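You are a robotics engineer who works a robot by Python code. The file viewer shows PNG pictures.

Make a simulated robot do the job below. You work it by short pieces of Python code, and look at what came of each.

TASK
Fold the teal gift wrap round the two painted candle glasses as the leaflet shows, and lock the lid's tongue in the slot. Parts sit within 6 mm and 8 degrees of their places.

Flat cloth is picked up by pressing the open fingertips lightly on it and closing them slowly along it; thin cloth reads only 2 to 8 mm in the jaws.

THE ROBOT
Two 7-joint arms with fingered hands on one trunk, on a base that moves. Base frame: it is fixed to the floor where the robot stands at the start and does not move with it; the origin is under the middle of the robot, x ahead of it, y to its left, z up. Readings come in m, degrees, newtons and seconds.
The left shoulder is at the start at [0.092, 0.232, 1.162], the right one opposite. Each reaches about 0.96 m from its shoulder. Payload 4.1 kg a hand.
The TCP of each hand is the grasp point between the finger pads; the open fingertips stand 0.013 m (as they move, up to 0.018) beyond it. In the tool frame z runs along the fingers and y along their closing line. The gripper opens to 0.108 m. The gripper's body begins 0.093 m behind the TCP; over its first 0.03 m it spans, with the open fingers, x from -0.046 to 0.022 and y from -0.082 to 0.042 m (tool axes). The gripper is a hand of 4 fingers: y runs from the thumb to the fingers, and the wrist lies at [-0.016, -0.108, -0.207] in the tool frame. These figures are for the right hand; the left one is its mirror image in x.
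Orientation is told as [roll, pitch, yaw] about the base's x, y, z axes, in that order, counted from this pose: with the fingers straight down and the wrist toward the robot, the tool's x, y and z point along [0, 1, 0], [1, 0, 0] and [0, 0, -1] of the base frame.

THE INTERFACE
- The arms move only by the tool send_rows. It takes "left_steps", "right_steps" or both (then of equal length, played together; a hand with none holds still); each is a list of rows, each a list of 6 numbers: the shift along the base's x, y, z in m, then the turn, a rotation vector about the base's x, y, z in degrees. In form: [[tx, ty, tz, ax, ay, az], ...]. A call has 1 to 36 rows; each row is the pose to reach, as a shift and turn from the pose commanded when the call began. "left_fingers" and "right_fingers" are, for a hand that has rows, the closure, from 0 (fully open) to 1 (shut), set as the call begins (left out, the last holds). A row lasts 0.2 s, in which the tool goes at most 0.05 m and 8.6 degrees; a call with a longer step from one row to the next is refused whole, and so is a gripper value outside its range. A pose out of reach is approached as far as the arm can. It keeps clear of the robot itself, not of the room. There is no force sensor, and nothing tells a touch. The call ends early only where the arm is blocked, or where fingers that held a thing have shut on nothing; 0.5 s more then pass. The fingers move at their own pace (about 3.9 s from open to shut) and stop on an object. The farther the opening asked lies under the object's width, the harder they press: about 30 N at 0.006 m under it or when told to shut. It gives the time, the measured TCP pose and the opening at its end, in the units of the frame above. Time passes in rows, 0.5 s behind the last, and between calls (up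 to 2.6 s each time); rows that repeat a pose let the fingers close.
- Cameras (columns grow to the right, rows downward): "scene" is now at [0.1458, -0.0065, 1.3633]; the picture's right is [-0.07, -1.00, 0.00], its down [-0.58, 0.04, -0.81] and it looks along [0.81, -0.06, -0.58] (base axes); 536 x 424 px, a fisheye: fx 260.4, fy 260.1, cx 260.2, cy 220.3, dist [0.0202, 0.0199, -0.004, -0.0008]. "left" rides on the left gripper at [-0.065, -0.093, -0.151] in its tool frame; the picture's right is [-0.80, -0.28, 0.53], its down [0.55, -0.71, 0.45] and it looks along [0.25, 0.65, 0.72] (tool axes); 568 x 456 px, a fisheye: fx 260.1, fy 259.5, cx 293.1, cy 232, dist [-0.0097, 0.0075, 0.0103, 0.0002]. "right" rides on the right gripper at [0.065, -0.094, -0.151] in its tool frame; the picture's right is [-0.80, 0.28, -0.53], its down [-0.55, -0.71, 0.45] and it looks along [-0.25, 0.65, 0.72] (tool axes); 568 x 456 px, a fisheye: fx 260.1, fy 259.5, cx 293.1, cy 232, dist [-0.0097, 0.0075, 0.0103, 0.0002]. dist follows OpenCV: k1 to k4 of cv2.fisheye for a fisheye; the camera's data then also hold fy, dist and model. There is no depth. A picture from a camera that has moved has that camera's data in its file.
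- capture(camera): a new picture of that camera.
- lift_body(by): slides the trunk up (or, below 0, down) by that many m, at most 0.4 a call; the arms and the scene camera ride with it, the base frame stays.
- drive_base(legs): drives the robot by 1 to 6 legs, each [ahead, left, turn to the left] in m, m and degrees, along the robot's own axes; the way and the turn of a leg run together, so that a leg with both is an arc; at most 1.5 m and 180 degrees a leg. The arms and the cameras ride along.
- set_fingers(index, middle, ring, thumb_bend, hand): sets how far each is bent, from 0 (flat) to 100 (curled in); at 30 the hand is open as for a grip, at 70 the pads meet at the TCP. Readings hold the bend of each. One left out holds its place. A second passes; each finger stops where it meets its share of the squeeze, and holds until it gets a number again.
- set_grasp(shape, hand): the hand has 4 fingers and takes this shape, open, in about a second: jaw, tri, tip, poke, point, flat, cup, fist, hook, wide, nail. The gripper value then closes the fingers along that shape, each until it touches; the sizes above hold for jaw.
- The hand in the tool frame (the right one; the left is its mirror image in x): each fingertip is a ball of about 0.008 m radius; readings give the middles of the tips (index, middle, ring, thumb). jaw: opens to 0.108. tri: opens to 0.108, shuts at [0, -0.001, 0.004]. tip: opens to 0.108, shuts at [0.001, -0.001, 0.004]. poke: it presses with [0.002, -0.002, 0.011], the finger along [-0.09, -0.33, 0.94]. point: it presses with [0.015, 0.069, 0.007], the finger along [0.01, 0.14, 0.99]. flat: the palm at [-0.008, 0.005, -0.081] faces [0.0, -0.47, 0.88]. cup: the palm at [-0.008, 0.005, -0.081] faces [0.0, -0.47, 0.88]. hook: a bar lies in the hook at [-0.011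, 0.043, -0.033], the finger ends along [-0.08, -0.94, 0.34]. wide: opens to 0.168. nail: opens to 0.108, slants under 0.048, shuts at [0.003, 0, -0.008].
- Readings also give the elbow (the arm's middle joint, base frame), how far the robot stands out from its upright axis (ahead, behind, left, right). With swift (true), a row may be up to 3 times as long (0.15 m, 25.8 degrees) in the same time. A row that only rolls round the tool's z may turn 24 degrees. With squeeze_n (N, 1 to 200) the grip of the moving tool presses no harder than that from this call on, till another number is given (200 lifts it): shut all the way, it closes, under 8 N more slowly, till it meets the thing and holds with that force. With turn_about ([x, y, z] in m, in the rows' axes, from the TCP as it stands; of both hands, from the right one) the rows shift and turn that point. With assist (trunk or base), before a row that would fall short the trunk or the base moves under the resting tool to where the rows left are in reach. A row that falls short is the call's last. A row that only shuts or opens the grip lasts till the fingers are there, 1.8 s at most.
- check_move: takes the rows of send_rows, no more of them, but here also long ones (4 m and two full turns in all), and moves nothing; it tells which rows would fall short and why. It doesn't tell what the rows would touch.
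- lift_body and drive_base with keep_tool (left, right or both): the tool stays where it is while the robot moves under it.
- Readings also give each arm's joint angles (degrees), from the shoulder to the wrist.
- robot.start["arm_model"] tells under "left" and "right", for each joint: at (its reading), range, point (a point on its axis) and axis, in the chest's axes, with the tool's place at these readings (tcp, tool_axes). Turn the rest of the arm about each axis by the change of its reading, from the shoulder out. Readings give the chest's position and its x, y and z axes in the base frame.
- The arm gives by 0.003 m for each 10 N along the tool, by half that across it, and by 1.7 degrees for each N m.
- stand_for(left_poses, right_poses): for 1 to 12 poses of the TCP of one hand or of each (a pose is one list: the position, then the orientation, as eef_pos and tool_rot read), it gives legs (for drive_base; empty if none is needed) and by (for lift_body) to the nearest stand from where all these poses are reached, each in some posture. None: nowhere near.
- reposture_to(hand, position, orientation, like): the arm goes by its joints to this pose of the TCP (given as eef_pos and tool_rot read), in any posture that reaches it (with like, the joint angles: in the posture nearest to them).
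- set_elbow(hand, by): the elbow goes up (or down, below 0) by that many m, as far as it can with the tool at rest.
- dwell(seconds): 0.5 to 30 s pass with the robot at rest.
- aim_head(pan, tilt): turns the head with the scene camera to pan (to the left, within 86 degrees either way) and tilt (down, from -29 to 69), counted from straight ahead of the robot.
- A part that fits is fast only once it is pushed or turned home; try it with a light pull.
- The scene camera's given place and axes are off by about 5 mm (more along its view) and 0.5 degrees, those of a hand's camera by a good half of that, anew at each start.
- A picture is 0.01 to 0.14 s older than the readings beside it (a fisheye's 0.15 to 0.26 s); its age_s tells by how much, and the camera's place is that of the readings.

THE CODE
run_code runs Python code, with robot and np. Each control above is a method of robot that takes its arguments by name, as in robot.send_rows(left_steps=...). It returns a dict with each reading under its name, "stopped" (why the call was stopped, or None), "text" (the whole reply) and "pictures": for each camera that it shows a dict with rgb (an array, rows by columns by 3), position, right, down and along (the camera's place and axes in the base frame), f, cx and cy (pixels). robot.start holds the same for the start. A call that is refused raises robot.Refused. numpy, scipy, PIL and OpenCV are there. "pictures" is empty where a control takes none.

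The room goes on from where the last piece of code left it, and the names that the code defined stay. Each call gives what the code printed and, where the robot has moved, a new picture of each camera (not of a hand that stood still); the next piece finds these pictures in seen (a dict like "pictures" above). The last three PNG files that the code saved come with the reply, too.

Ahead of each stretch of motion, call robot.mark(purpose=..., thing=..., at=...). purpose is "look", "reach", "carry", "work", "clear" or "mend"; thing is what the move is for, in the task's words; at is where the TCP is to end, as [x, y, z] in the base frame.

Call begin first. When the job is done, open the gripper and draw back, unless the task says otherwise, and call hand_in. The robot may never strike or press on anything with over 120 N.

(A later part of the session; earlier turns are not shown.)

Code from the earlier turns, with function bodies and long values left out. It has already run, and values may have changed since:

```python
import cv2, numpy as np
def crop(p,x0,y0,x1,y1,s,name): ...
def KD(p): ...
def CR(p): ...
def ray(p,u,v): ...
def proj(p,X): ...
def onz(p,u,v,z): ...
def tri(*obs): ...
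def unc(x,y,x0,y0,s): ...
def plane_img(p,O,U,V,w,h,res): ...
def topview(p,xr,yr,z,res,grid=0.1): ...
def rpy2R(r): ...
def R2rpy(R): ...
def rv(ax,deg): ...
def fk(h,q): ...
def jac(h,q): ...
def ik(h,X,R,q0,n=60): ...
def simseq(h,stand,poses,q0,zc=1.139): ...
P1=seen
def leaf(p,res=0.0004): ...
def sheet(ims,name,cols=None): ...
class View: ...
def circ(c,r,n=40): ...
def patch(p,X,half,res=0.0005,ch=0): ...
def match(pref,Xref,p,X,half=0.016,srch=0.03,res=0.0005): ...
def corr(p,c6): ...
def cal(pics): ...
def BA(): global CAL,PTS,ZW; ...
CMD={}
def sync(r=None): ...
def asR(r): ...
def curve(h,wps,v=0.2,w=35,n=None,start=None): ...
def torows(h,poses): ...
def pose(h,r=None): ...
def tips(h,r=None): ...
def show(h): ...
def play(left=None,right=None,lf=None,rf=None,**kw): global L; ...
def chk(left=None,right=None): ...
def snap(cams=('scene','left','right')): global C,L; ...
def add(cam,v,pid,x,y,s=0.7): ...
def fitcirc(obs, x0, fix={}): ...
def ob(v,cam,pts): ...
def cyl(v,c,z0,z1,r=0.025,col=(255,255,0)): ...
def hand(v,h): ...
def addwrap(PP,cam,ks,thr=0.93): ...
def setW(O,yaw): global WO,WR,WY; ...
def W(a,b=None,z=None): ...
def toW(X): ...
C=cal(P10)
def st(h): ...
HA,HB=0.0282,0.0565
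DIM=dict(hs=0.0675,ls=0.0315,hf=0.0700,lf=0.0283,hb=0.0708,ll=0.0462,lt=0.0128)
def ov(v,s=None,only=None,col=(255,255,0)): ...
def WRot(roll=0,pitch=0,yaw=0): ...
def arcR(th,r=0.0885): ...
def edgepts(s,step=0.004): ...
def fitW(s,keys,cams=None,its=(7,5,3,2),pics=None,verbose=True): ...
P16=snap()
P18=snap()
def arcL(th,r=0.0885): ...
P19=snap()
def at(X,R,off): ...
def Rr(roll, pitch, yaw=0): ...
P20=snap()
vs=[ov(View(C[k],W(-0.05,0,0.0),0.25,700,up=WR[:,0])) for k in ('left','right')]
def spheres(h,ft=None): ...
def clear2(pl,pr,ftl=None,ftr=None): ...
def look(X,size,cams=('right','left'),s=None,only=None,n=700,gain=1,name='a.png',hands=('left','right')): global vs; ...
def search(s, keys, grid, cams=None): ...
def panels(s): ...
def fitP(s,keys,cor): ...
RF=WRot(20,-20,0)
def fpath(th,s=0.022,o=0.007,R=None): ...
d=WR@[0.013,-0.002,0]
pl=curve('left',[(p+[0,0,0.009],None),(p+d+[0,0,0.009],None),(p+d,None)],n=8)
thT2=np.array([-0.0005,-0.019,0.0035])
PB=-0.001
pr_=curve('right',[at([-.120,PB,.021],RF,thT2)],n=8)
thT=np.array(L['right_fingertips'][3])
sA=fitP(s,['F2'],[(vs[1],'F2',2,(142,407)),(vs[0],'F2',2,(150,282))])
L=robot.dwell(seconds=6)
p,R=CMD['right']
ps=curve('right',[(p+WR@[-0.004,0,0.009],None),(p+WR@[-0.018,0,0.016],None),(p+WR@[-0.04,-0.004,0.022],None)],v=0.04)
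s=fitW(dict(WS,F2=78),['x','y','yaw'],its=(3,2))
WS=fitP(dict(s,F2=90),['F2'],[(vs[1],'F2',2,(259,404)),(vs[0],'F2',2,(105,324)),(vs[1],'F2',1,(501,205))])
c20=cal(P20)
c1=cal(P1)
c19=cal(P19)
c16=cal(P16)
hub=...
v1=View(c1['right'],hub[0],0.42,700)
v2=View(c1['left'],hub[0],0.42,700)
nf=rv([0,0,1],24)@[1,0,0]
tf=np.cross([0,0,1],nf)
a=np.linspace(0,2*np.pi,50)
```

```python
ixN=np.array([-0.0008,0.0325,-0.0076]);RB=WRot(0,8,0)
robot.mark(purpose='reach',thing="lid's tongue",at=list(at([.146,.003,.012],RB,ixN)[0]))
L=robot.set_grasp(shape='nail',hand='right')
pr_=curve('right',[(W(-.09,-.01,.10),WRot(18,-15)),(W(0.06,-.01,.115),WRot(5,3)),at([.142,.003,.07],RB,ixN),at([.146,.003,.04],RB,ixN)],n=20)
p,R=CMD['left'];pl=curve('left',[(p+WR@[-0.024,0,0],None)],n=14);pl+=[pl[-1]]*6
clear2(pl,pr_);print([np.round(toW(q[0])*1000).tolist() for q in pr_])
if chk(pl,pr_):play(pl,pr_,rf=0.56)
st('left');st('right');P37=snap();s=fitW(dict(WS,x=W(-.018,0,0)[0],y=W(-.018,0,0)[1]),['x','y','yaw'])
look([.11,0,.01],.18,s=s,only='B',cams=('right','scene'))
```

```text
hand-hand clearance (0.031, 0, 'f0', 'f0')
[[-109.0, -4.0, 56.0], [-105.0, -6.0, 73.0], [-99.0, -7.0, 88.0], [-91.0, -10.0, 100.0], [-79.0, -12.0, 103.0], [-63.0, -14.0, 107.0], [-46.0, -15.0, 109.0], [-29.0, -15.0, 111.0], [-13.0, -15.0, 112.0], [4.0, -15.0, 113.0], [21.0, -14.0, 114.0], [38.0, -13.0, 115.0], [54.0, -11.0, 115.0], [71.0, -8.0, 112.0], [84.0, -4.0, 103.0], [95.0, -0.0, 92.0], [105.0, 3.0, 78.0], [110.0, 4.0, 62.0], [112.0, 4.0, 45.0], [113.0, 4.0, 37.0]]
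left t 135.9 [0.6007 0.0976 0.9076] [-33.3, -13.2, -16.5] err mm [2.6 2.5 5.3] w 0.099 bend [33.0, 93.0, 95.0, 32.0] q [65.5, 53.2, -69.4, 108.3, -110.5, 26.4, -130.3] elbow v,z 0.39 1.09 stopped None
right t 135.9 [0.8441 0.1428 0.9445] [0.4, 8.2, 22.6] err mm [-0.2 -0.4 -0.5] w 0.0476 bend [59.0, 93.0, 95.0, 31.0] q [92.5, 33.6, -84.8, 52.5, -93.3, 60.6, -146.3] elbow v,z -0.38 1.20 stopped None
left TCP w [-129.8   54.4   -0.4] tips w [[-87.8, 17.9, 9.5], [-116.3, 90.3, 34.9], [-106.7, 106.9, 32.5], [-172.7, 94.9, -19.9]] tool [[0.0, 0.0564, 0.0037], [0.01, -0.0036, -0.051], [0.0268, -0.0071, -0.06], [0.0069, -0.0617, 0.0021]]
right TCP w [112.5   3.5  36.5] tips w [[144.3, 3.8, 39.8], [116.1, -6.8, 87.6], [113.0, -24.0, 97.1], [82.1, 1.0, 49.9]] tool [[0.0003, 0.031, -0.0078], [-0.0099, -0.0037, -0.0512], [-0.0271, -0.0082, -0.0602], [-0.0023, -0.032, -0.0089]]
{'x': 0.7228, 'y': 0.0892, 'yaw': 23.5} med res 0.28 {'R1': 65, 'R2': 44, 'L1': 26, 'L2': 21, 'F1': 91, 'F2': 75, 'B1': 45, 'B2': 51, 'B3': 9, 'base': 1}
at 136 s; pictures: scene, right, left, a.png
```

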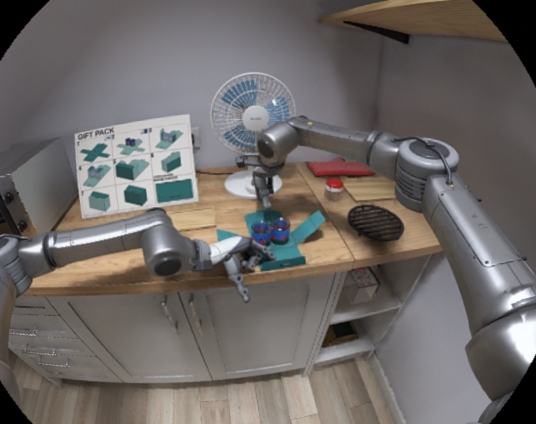

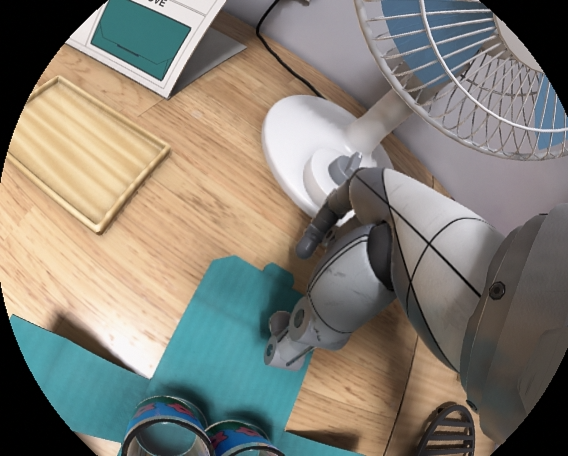

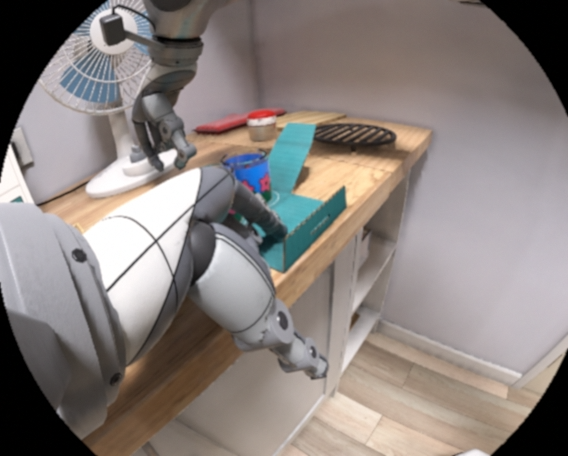

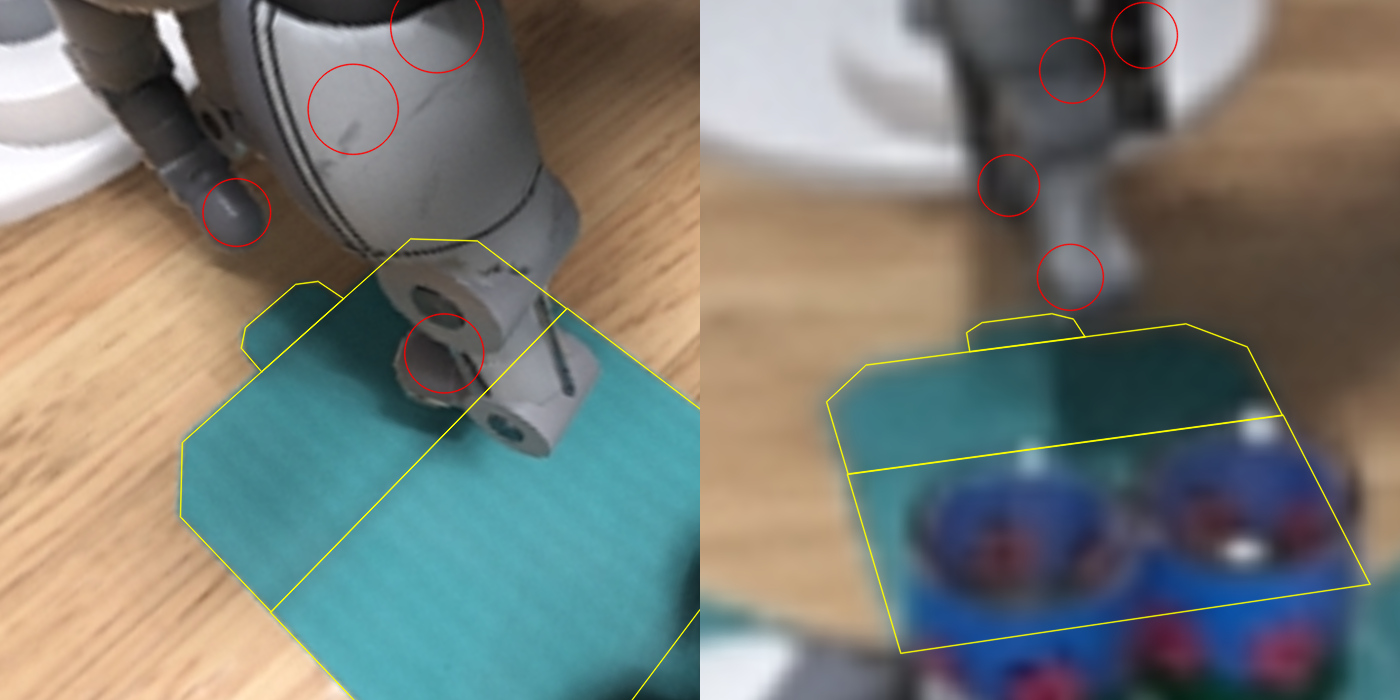

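```python
WS=dict(s);setW([WS['x'],WS['y'],0.908],WS['yaw']);RB=CMD['right'][1]
ixN=np.array(L['right_fingertips'][0]);st('right');st('left')
def ix(a,z,b=0.004,R=None): return at([a,b,z],RB if R is None else R,ixN)
ps=curve('right',[ix(.167,.02),ix(.1665,.0098)],v=0.04)+[ix(.164,.0095),ix(.1615,.0095),ix(.159,.0097),ix(.1578,.0100)]
play(right=ps);st('right');P38=snap();look([.15,0.004,.008],.07,s=WS,only='B',cams=('right','scene'),gain=1.5,name='b.png')
robot.mark(purpose='work',thing="lid's tongue",at=list(ix(.136,.015)[0]))
ps=[ix(.1573,.0125),ix(.156,.016),ix(.1535,.0195),ix(.151,.0215)]
play(right=ps);st('right');st('left');P39=snap();s=fitW(WS,['x','y','yaw'],its=(3,2));look([.15,0.004,.008],.1,s=s,only='B',cams=('right','scene','left'),gain=1.5,hands=())
```

```text
right TCP w [132.6   0.8  36.5] tips w [[164.4, 0.5, 39.8], [136.1, -9.5, 87.6], [132.7, -26.7, 97.1], [102.2, -1.1, 49.9]] tool [[0.0003, 0.031, -0.0078], [-0.0099, -0.0037, -0.0512], [-0.0271, -0.0082, -0.0602], [-0.0023, -0.032, -0.0089]]
left TCP w [-108.6   56.3   -0.4] tips w [[-67.3, 19.0, 9.5], [-94.4, 91.9, 34.9], [-84.6, 108.3, 32.5], [-150.7, 97.6, -19.9]] tool [[0.0, 0.0564, 0.0037], [0.01, -0.0036, -0.051], [0.0268, -0.0071, -0.06], [0.0069, -0.0617, 0.0021]]
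right t 140.2 [0.8362 0.1449 0.9152] [0.5, 7.7, 22.6] err mm [-0.4  1.5  0.6] w 0.0478 bend [56.0, 93.0, 95.0, 31.0] q [90.9, 33.5, -85.9, 54.8, -95.3, 58.3, -143.4] elbow v,z -0.38 1.19 stopped None
right TCP w [126.2   5.9   7.2] tips w [[161.2, 5.4, 10.5], [129.3, -4.5, 58.3], [125.7, -21.8, 67.7], [95.7, 3.9, 20.3]] tool [[0.0002, 0.0342, -0.008], [-0.0099, -0.0037, -0.0512], [-0.0271, -0.0082, -0.0602], [-0.0023, -0.032, -0.0089]]
right t 141.6 [0.8303 0.1415 0.9257] [0.4, 7.8, 22.7] err mm [-0.1  0.8 -0.4] w 0.0453 bend [63.0, 93.0, 95.0, 31.0] q [91.7, 34.8, -85.9, 57.0, -95.1, 59.3, -142.5] elbow v,z -0.39 1.20 stopped None
right TCP w [119.5   5.1  17.7] tips w [[147.8, 5.7, 22.3], [122.6, -5.2, 68.9], [119.1, -22.4, 78.3], [88.9, 3.1, 30.8]] tool [[0.0011, 0.0274, -0.0084], [-0.0099, -0.0037, -0.0512], [-0.0271, -0.0082, -0.0602], [-0.0023, -0.032, -0.0089]]
left TCP w [-110.4   54.4    0.7] tips w [[-71.6, 16.9, 9.8], [-96.1, 90.0, 35.9], [-86.2, 106.4, 33.5], [-152.4, 95.8, -18.9]] tool [[-0.0011, 0.0545, 0.0049], [0.01, -0.0036, -0.051], [0.0268, -0.0071, -0.06], [0.0069, -0.0617, 0.0021]]
{'x': 0.7186, 'y': 0.0876, 'yaw': 22.7} med res 0.45 {'R1': 65, 'R2': 42, 'L1': 19, 'L2': 18, 'F1': 93, 'F2': 75, 'B1': 45, 'B2': 44, 'B3': 2}
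at 142 s; pictures: scene, right, b.png, a.png
```

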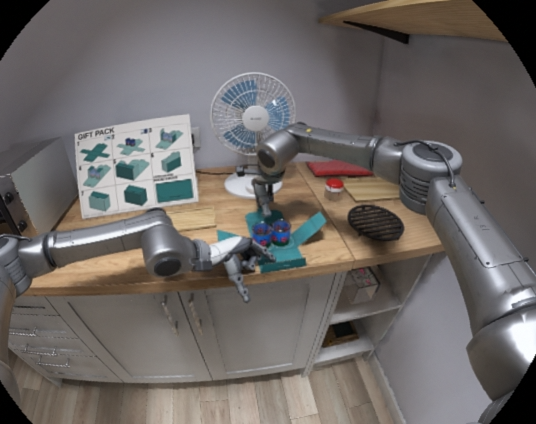

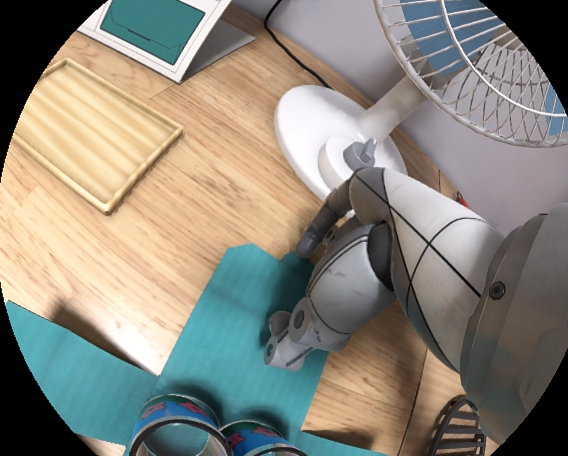

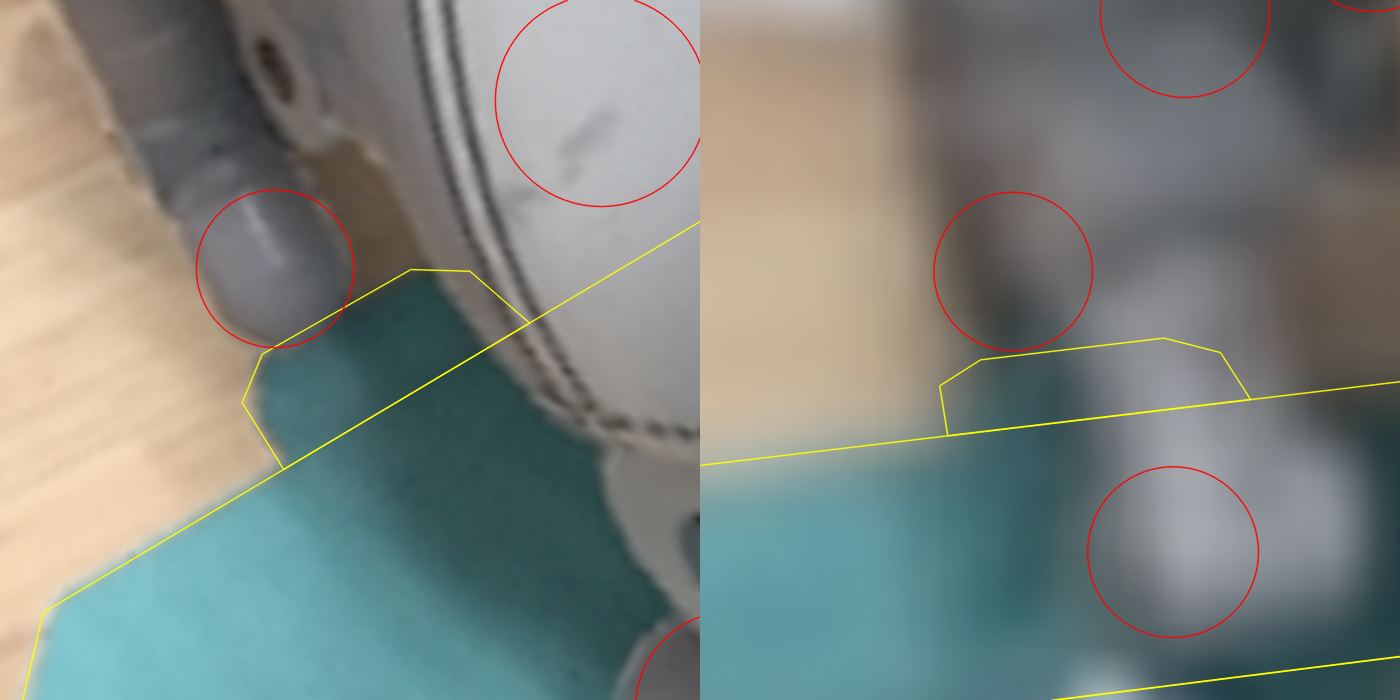

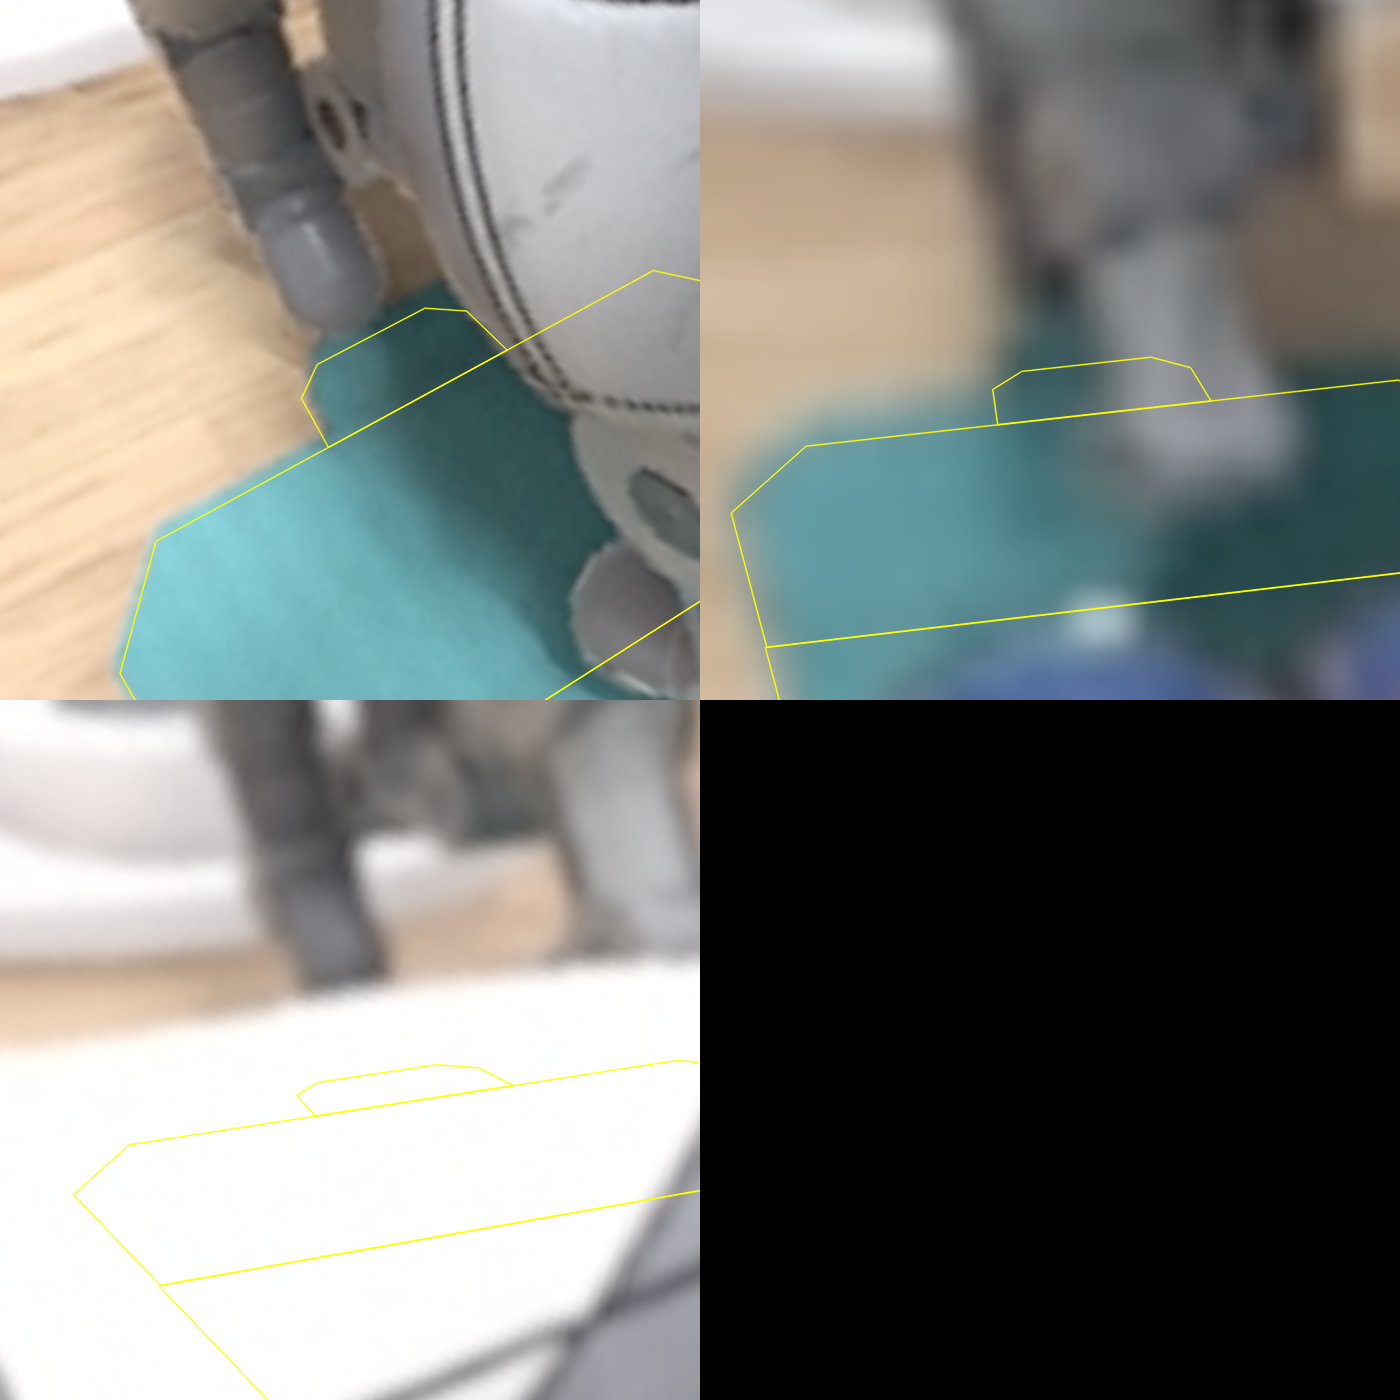

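```python
s=fitP(dict(s,B1=2,B2=2,B3=35),['B1','B3'],[(vs[0],'B2',2,(157,526)),(vs[0],'B3',0,(326,436)),(vs[0],'B3',2,(317,340)),(vs[0],'B3',3,(440,283))])
WS=dict(s);setW([WS['x'],WS['y'],0.908],WS['yaw']);ixN=np.array(L['right_fingertips'][0]);st('right')
ps=[ix(.1505,.021),ix(.148,.0205),ix(.145,.0205),ix(.142,.0205),ix(.140,.020)]
play(right=ps);st('right');st('left');P40=snap();s=fitW(dict(WS,B1=0,B2=0,B3=110),['x','y','yaw'],its=(3,2));look([.14,0.004,.008],.1,s=s,only='B',cams=('right','scene'),gain=1.5,hands=())
```

```text
{'B1': 0.611, 'B3': 22.1467} [-0.5  0.8  0.3  0.1  0.5 -0.3 -1.2 -0.4]
right TCP w [123.8   6.7  17.7] tips w [[152.1, 7.7, 22.3], [127.1, -3.6, 68.9], [123.8, -20.8, 78.3], [93.3, 4.3, 30.8]] tool [[0.0011, 0.0274, -0.0084], [-0.0099, -0.0037, -0.0512], [-0.0271, -0.0082, -0.0602], [-0.0023, -0.032, -0.0089]]
right t 144.9 [0.819  0.1326 0.9237] [0.4, 7.8, 22.6] err mm [-1.5 -0.9  0.2] w 0.0475 bend [59.0, 93.0, 95.0, 29.0] q [91.7, 36.7, -86.3, 61.0, -96.0, 59.2, -139.9] elbow v,z -0.40 1.20 stopped None
right TCP w [109.9   2.8  15.7] tips w [[142.0, 3.1, 18.6], [113.2, -7.4, 66.9], [109.9, -24.7, 76.3], [79.4, 0.5, 28.8]] tool [[0.0004, 0.0314, -0.0072], [-0.0099, -0.0037, -0.0512], [-0.0271, -0.0082, -0.0602], [-0.0023, -0.032, -0.0089]]
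left TCP w [-107.    53.9    0.9] tips w [[-66.2, 17.3, 10.5], [-93.3, 89.7, 36.3], [-83.6, 106.2, 33.8], [-149.4, 94.8, -18.8]] tool [[-0.0001, 0.0555, 0.0041], [0.01, -0.0036, -0.051], [0.0268, -0.0071, -0.06], [0.0069, -0.0617, 0.0021]]
{'x': 0.7191, 'y': 0.0868, 'yaw': 22.8} med res 0.36 {'R1': 65, 'R2': 48, 'L1': 28, 'L2': 25, 'F1': 96, 'F2': 75, 'B1': 42, 'B2': 45, 'B3': 1, 'base': 1}
at 145 s; pictures: scene, right, a.png
```

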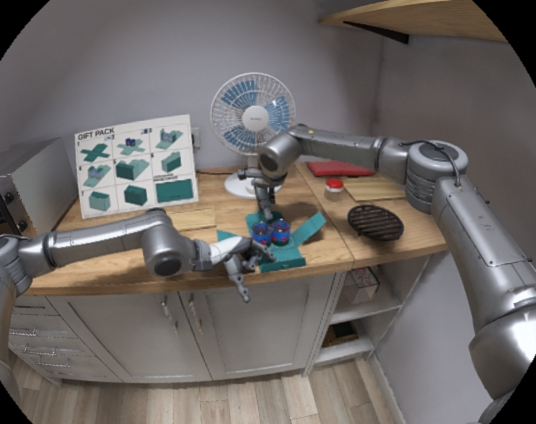

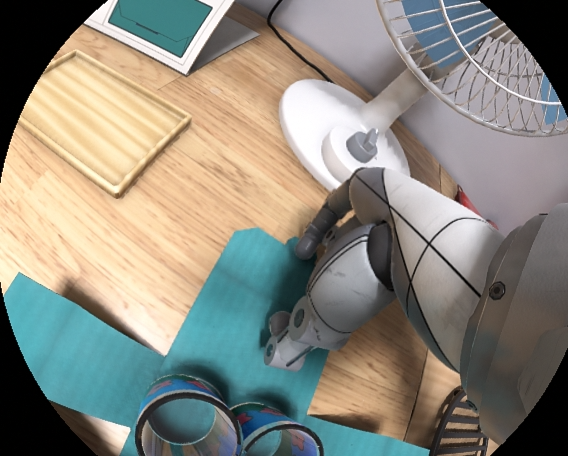

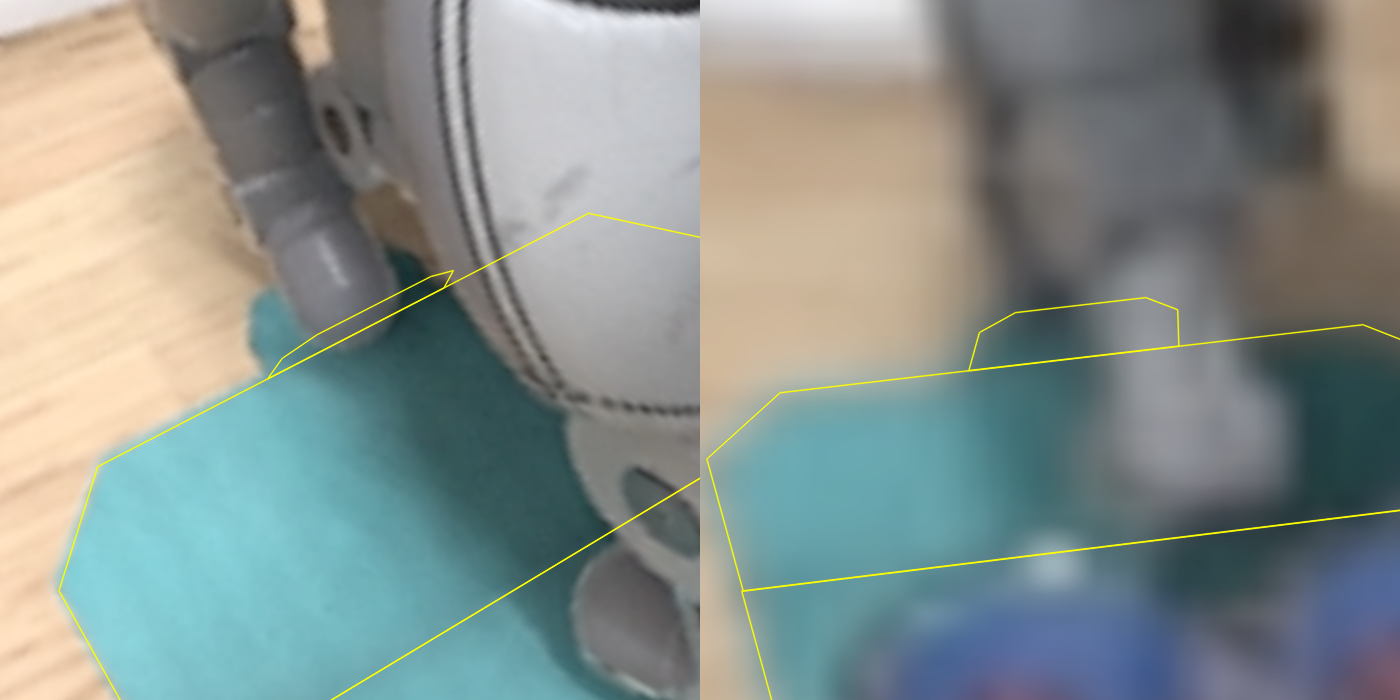

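```python
s=fitP(dict(s,B3=35),['B3'],[(vs[0],'B3',2,(254,297)),(vs[0],'B3',1,(246,330))])
WS=dict(s);setW([WS['x'],WS['y'],0.908],WS['yaw'])
ixN=np.array([0.0001,0.0411,0.0019]);RB=WRot(0,3,0)
ps=curve('right',[ix(.157,.028,.003),ix(.171,.024,.003),ix(.171,.013,.003)],n=10)
play(right=ps,rf=0.38);st('right');P41=snap();s=fitW(WS,['x','y','yaw'],its=(3,2));look([.15,0.004,.008],.1,s=s,only='B',cams=('right','scene'),gain=1.5)
```

```text
{'B3': 4.6804} [ 0.6 -0.1 -0.5 -0. ]
right t 149.5 [0.8377 0.1408 0.926 ] [0.4, 3.0, 23.0] err mm [-0.2  0.9  1. ] w 0.0664 bend [46.0, 93.0, 95.0, 42.0] q [91.6, 36.5, -86.6, 60.9, -99.6, 55.0, -138.2] elbow v,z -0.40 1.20 stopped None
right TCP w [130.2   3.8  18. ] tips w [[171.2, 4.2, 14.0], [129.3, -6.4, 69.3], [125.3, -23.7, 78.4], [88.9, 0.7, 19.0]] tool [[0.0002, 0.0411, 0.0019], [-0.0099, -0.0037, -0.0512], [-0.0271, -0.0082, -0.0602], [-0.003, -0.0413, 0.0011]]
{'x': 0.7195, 'y': 0.0878, 'yaw': 22.6} med res 0.28 {'R1': 60, 'R2': 41, 'L1': 16, 'L2': 20, 'F1': 90, 'F2': 75, 'B1': 43, 'B2': 50, 'B3': 8}
at 150 s; pictures: scene, right, left, a.png
```

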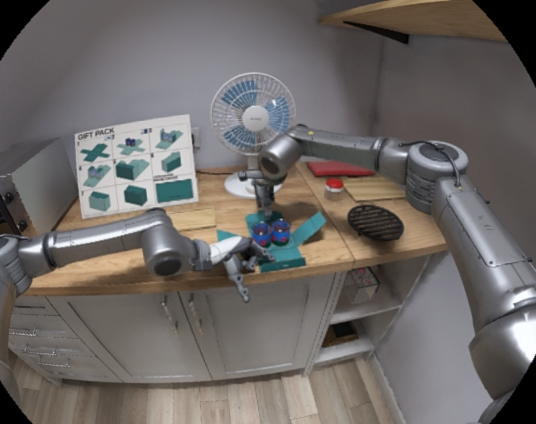

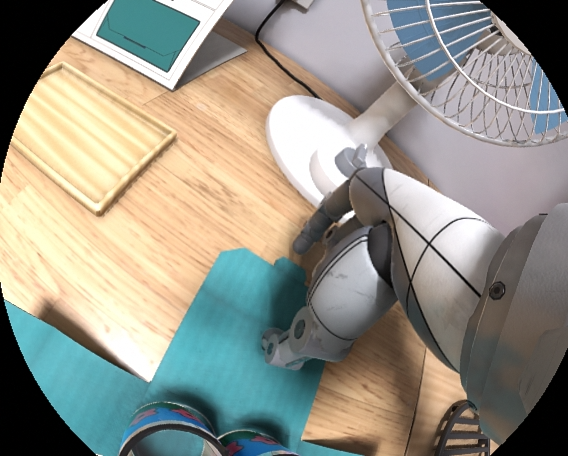

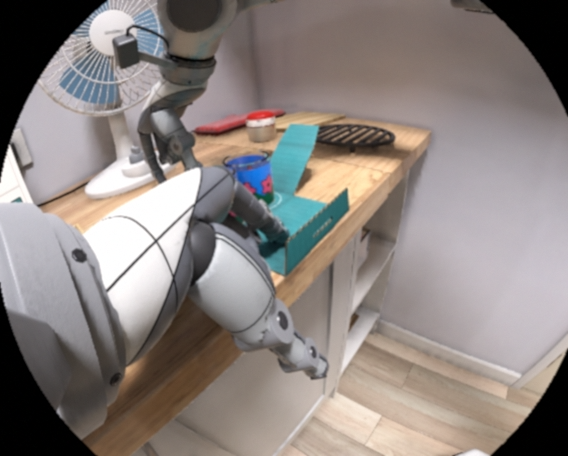

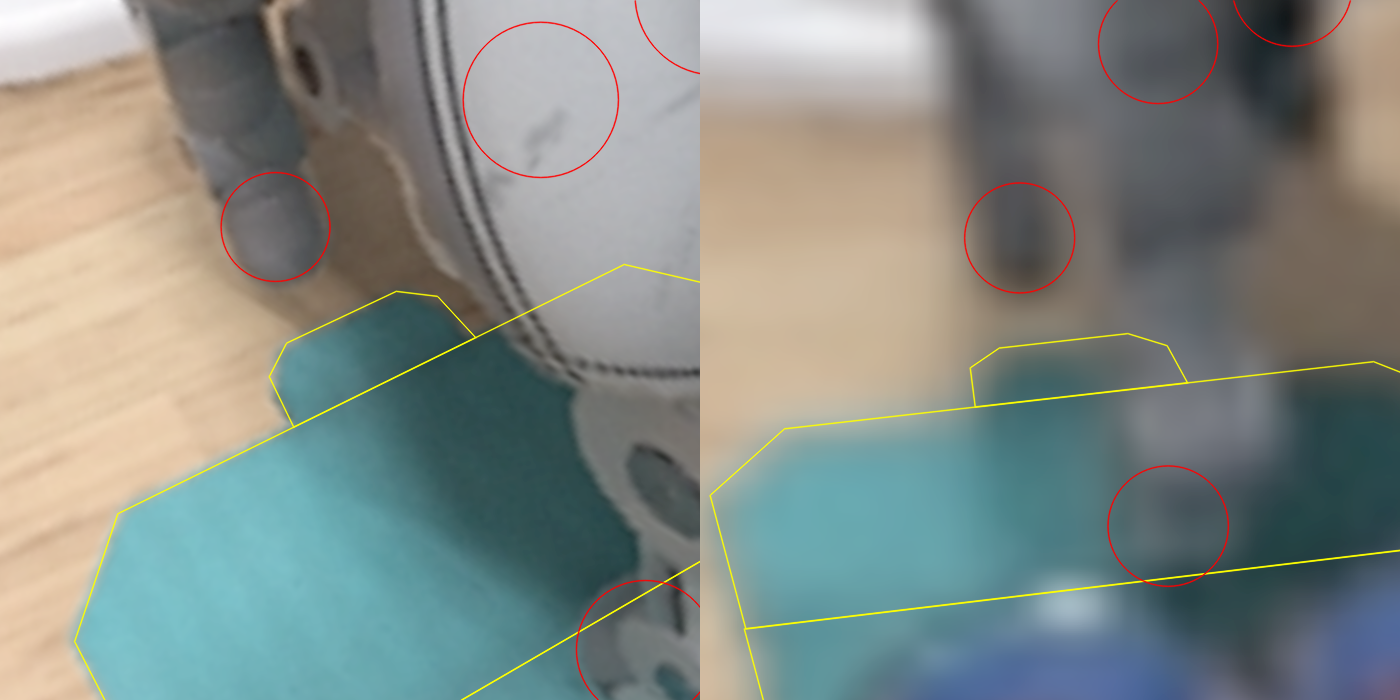

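```python
WS=dict(s);setW([WS['x'],WS['y'],0.908],WS['yaw'])
ixN=np.array([0.0003,0.031,-0.0078]);RB=WRot(0,8,0);LB=0.027
robot.mark(purpose='mend',thing='lid of the gift wrap',at=list(ix(.145,.01,LB)[0]))
ps=curve('right',[ix(.160,.028,.018),ix(.156,.026,LB)],n=8)+curve('right',[ix(.154,.0095,LB)],n=3,start=ix(.156,.026,LB))
ps+=[ix(.1515,.0085,LB),ix(.149,.0085,LB),ix(.146,.0085,LB),ix(.1435,.0088,LB)]
play(right=ps,rf=0.56);st('right');P42=snap();look([.14,0.025,.008],.07,s=WS,only='B',cams=('right','scene'),gain=1.3,name='b.png')
def Epos(b1,b2,pre=0.003):
    t1,t2=np.radians(b1),np.radians(b1+b2);v=DIM['hb']*np.array([np.cos(t1),np.sin(t1)])+DIM['ll']*np.array([np.cos(t2),np.sin(t2)])
    v*=1-pre/np.linalg.norm(v);return np.array([HA+v[0],0.0022+v[1]])
ps=[]
for b1,b2 in((1,1),(3,3),(6,6),(10,10),(13,13),(15,15)):
    e=Epos(b1,b2);ps.append(ix(e[0]+.002,e[1]+.008,LB))
robot.mark(purpose='work',thing='lid of the gift wrap',at=list(ps[-1][0]))
play(right=ps);st('right');st('left');P43=snap();s=fitW(dict(WS,B1=13,B2=15),['x','y','yaw','B1','B2'],its=(5,3,2));look([.12,0.01,.02],.14,s=s,only='B',cams=('right','scene','left'),gain=1.3,hands=())
```

```text
right t 153.0 [0.8136 0.1554 0.9158] [0.4, 7.6, 23.0] err mm [1.2 0.  2.4] w 0.047 bend [59.0, 93.0, 95.0, 31.0] q [91.8, 33.8, -86.4, 59.7, -97.0, 58.9, -138.5] elbow v,z -0.38 1.20 stopped None
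right TCP w [112.8  26.2   7.8] tips w [[145.0, 26.5, 11.8], [116.0, 16.0, 59.0], [112.8, -1.3, 68.4], [81.3, 23.9, 21.4]] tool [[0.0001, 0.0314, -0.0082], [-0.0099, -0.0037, -0.0512], [-0.0271, -0.0082, -0.0602], [-0.0021, -0.0331, -0.0093]]
right t 154.6 [0.8047 0.1521 0.9562] [0.2, 8.1, 23.1] err mm [-0.6 -0.3  1.1] w 0.0484 bend [58.0, 93.0, 95.0, 31.0] q [94.6, 35.7, -85.4, 61.7, -95.3, 62.4, -138.6] elbow v,z -0.39 1.22 stopped None
right TCP w [103.3  26.6  48.2] tips w [[136.8, 26.7, 51.8], [107.0, 16.6, 99.4], [103.9, -0.7, 108.9], [72.9, 25.1, 61.4]] tool [[-0.0002, 0.0326, -0.0083], [-0.0099, -0.0037, -0.0512], [-0.0271, -0.0082, -0.0602], [-0.0012, -0.032, -0.0088]]
left TCP w [-105.4   55.2   -0.9] tips w [[-63.0, 17.5, 9.5], [-91.7, 90.9, 34.5], [-82.1, 107.5, 32.1], [-148.1, 96.0, -20.3]] tool [[-0.0005, 0.0576, 0.0036], [0.01, -0.0036, -0.051], [0.0268, -0.0071, -0.06], [0.0069, -0.0617, 0.0021]]
{'x': 0.7239, 'y': 0.0888, 'yaw': 23.2, 'B1': -1.8, 'B2': 4.8} med res 0.49 {'R1': 63, 'R2': 49, 'L1': 30, 'L2': 38, 'F1': 95, 'F2': 74, 'B1': 43, 'B2': 48, 'base': 3, 'B3': 3}
at 155 s; pictures: scene, right, left, b.png, a.png
```

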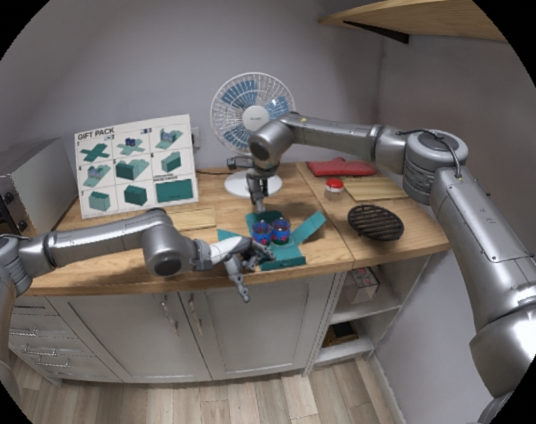

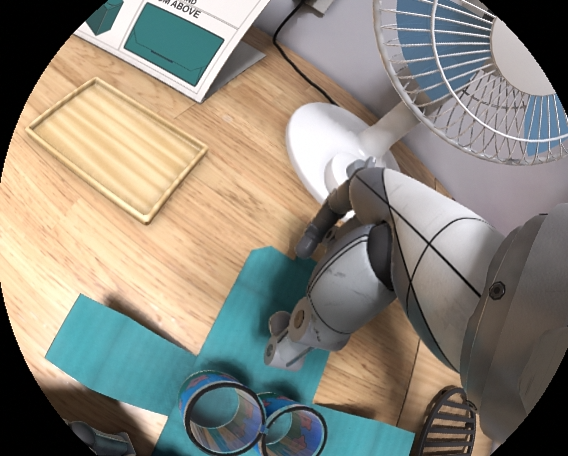

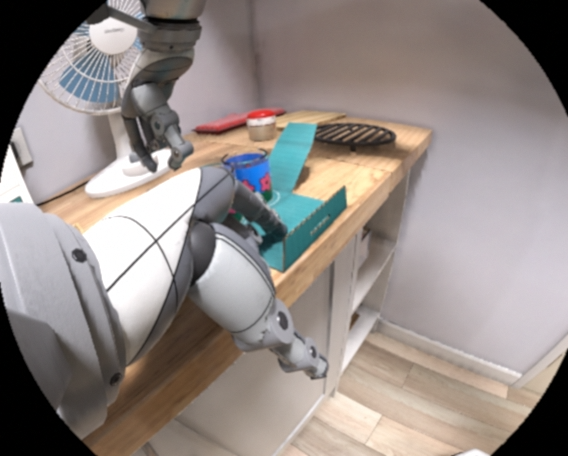

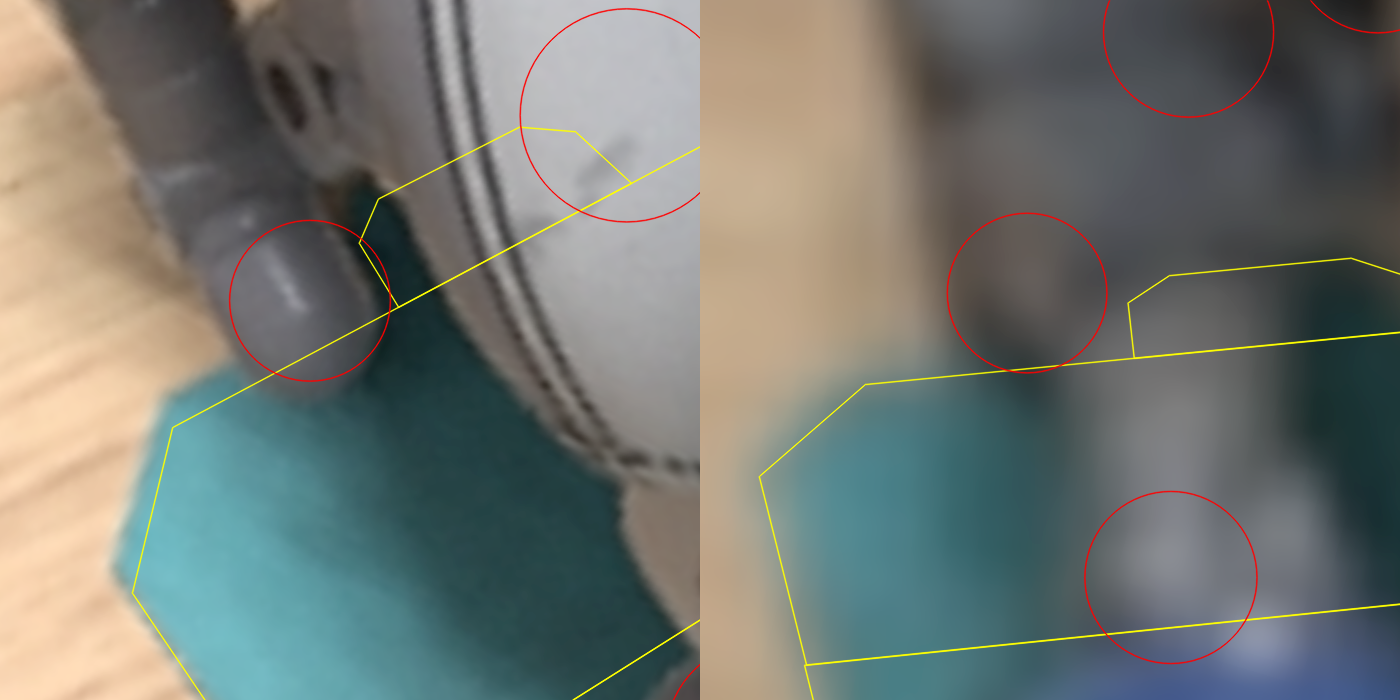

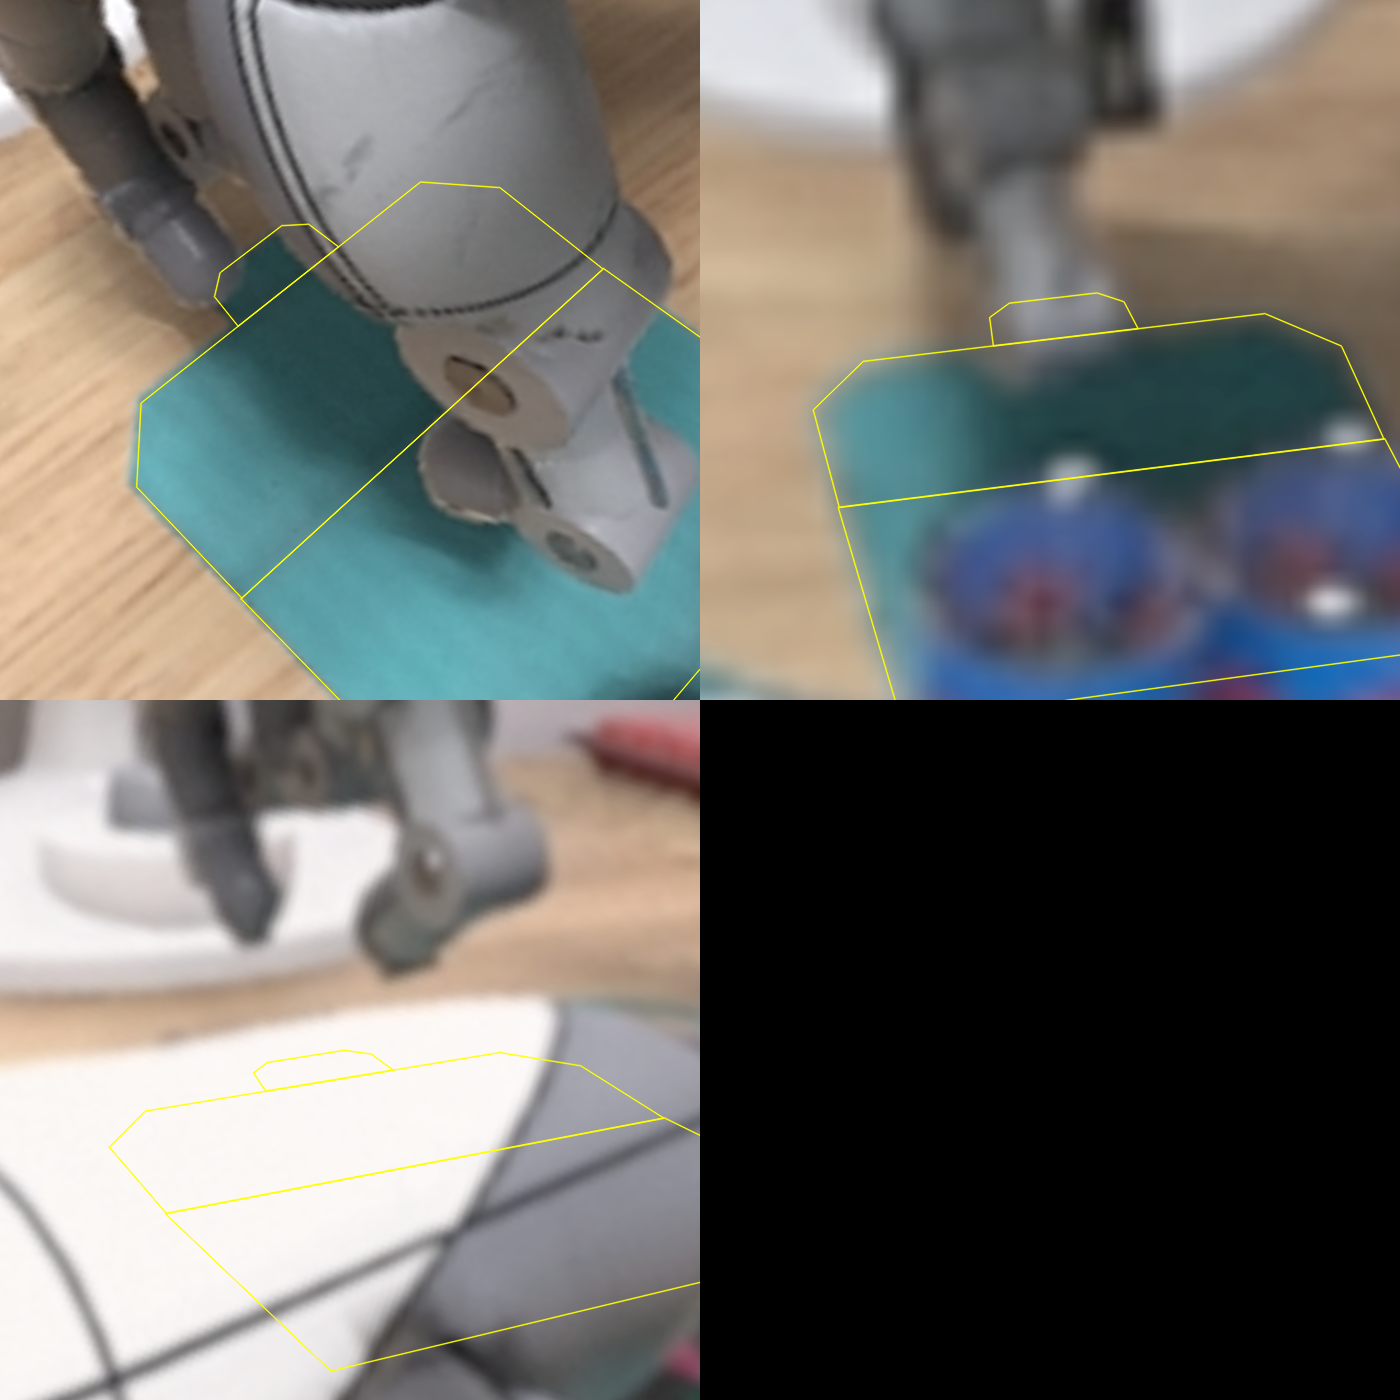

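```python
WS=fitW(dict(s,B1=0,B2=0),['x','y','yaw'],its=(3,2));setW([WS['x'],WS['y'],0.908],WS['yaw'])
def RG(tilt,yaw=-90): return WR@rv([0,1,0],-tilt)@rpy2R([0,0,yaw])
ps=curve('right',[(W(.14,.008,.05),RG(0,-55)),(W(.1527,0,.022),RG(0))],v=0.1,w=38)
p2=ps+[(W(.1527,0,.001),RG(0))]+[(W(.15-.0003*t,0,.012),RG(t)) for t in (8,16,24,32,40)]
print(chk(right=p2));
for t in (0,24,32,40):clear2([CMD['left']],[(W(.15-.0003*t,0,.012),RG(t))])
stn=np.array(L['robot x, y, heading']);simseq('right',stn,p2[::2],L['right_joint angles'])
def fanclear(h,ps):
    c,r_,n_=spheres(h);best=(9,)
    for i,(p,R) in enumerate(ps):
        X=p+c@R.T-hub[0];d=X@nf;rad=np.linalg.norm(X-d[:,None]*nf,axis=1)
        prof=np.array([[0,0],[0,.04],[.005,.06],[.012,.085],[.025,.11],[.05,.137],[.1,.137]]);prof=np.concatenate([np.linspace(prof[k],prof[k+1],6) for k in range(6)])
        D=np.hypot(d[:,None]-prof[:,0],rad[:,None]-prof[:,1]).min(1)-r_;best=min(best,(round(float(D.min()),3),i,n_[D.argmin()]))
    print('fan clearance',best);return best[0]
fanclear('right',p2)
```

```text
{'x': 0.7239, 'y': 0.089, 'yaw': 23.3} med res 0.48 {'R1': 64, 'R2': 49, 'L1': 30, 'L2': 36, 'F1': 95, 'F2': 74, 'B1': 42, 'B2': 48, 'base': 3, 'B3': 3}
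right hand would fall short: row 12, 13, 14, 15 (row 12: joint 4 at its end (1 is at the shoulder); short by 0.011 m and 9.0 degrees; another posture of the arm reaches the last pose; with assist the robot looks for a place from which the rows are in reach)
right fingertips at the last pose, as now bent (base frame): [[0.859, 0.112, 0.926], [0.813, 0.131, 0.953], [0.793, 0.127, 0.949], [0.831, 0.17, 0.926]]
False
hand-hand clearance (0.162, 0, 'mcp', 'palm')
hand-hand clearance (0.093, 0, 'mcp', 'wrist')
hand-hand clearance (0.065, 0, 'mcp', 'wrist')
hand-hand clearance (0.037, 0, 'mcp', 'wrist')
   [0.809 0.152 0.956] [-0.  7. 19.] err 0.000 [  95.   35.  -87.   61.  -97.   63. -134.] elbow uvz [ 0.49 -0.38  1.22] wr [ 0.73 -0.15  1.17]
   [0.823 0.152 0.957] [-1.  4.  4.] err 0.000 [  98.   32.  -90.   59. -102.   67. -117.] elbow uvz [ 0.49 -0.36  1.23] wr [ 0.73 -0.13  1.17]
   [0.835 0.152 0.958] [ -1.   1. -11.] err 0.000 [  99.   28.  -93.   54. -105.   73. -104.] elbow uvz [ 0.5  -0.33  1.23] wr [ 0.74 -0.11  1.17]
   [0.846 0.152 0.958] [ -0.   0. -26.] err 0.000 [ 100.   22.  -94.   45. -105.   80.  -94.] elbow uvz [ 0.5  -0.29  1.23] wr [ 0.76 -0.09  1.17]
   [0.854 0.151 0.955] [  0.   0. -40.] err 0.000 [  99.   15.  -94.   31. -104.   86.  -88.] elbow uvz [ 0.51 -0.25  1.21] wr [ 0.79 -0.07  1.16]
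   [0.86  0.15  0.943] [  0.   0. -55.] err 0.004 [  95.    2.  -40.    7. -159.   94.  -91.] elbow uvz [ 0.5  -0.18  1.18] wr [ 0.81 -0.06  1.15]
   [0.864 0.149 0.93 ] [  0.   0. -67.] err 0.023 [  94.    2.  -39.    7. -159.   98.  -81.] elbow uvz [ 0.5  -0.18  1.18] wr [ 0.81 -0.07  1.14]
   [0.859 0.147 0.92 ] [  8.   0. -67.] err 0.000 [  90.    4.  -44.   15. -156.   98.  -74.] elbow uvz [ 0.5  -0.2   1.15] wr [ 0.81 -0.06  1.12]
   [0.855 0.145 0.92 ] [ 24.   0. -67.] err 0.000 [  91.   19.  -81.   47. -125.   93.  -43.] elbow uvz [ 0.51 -0.28  1.17] wr [ 0.75 -0.06  1.1 ]
   [0.851 0.143 0.92 ] [ 40.  -0. -67.] err 0.000 [  90.   24.  -85.   64. -134.   91.  -23.] elbow uvz [ 0.51 -0.32  1.17] wr [ 0.7  -0.06  1.07]
fan clearance (0.035, 12, 'cam')
at 157 s; pictures: scene
```

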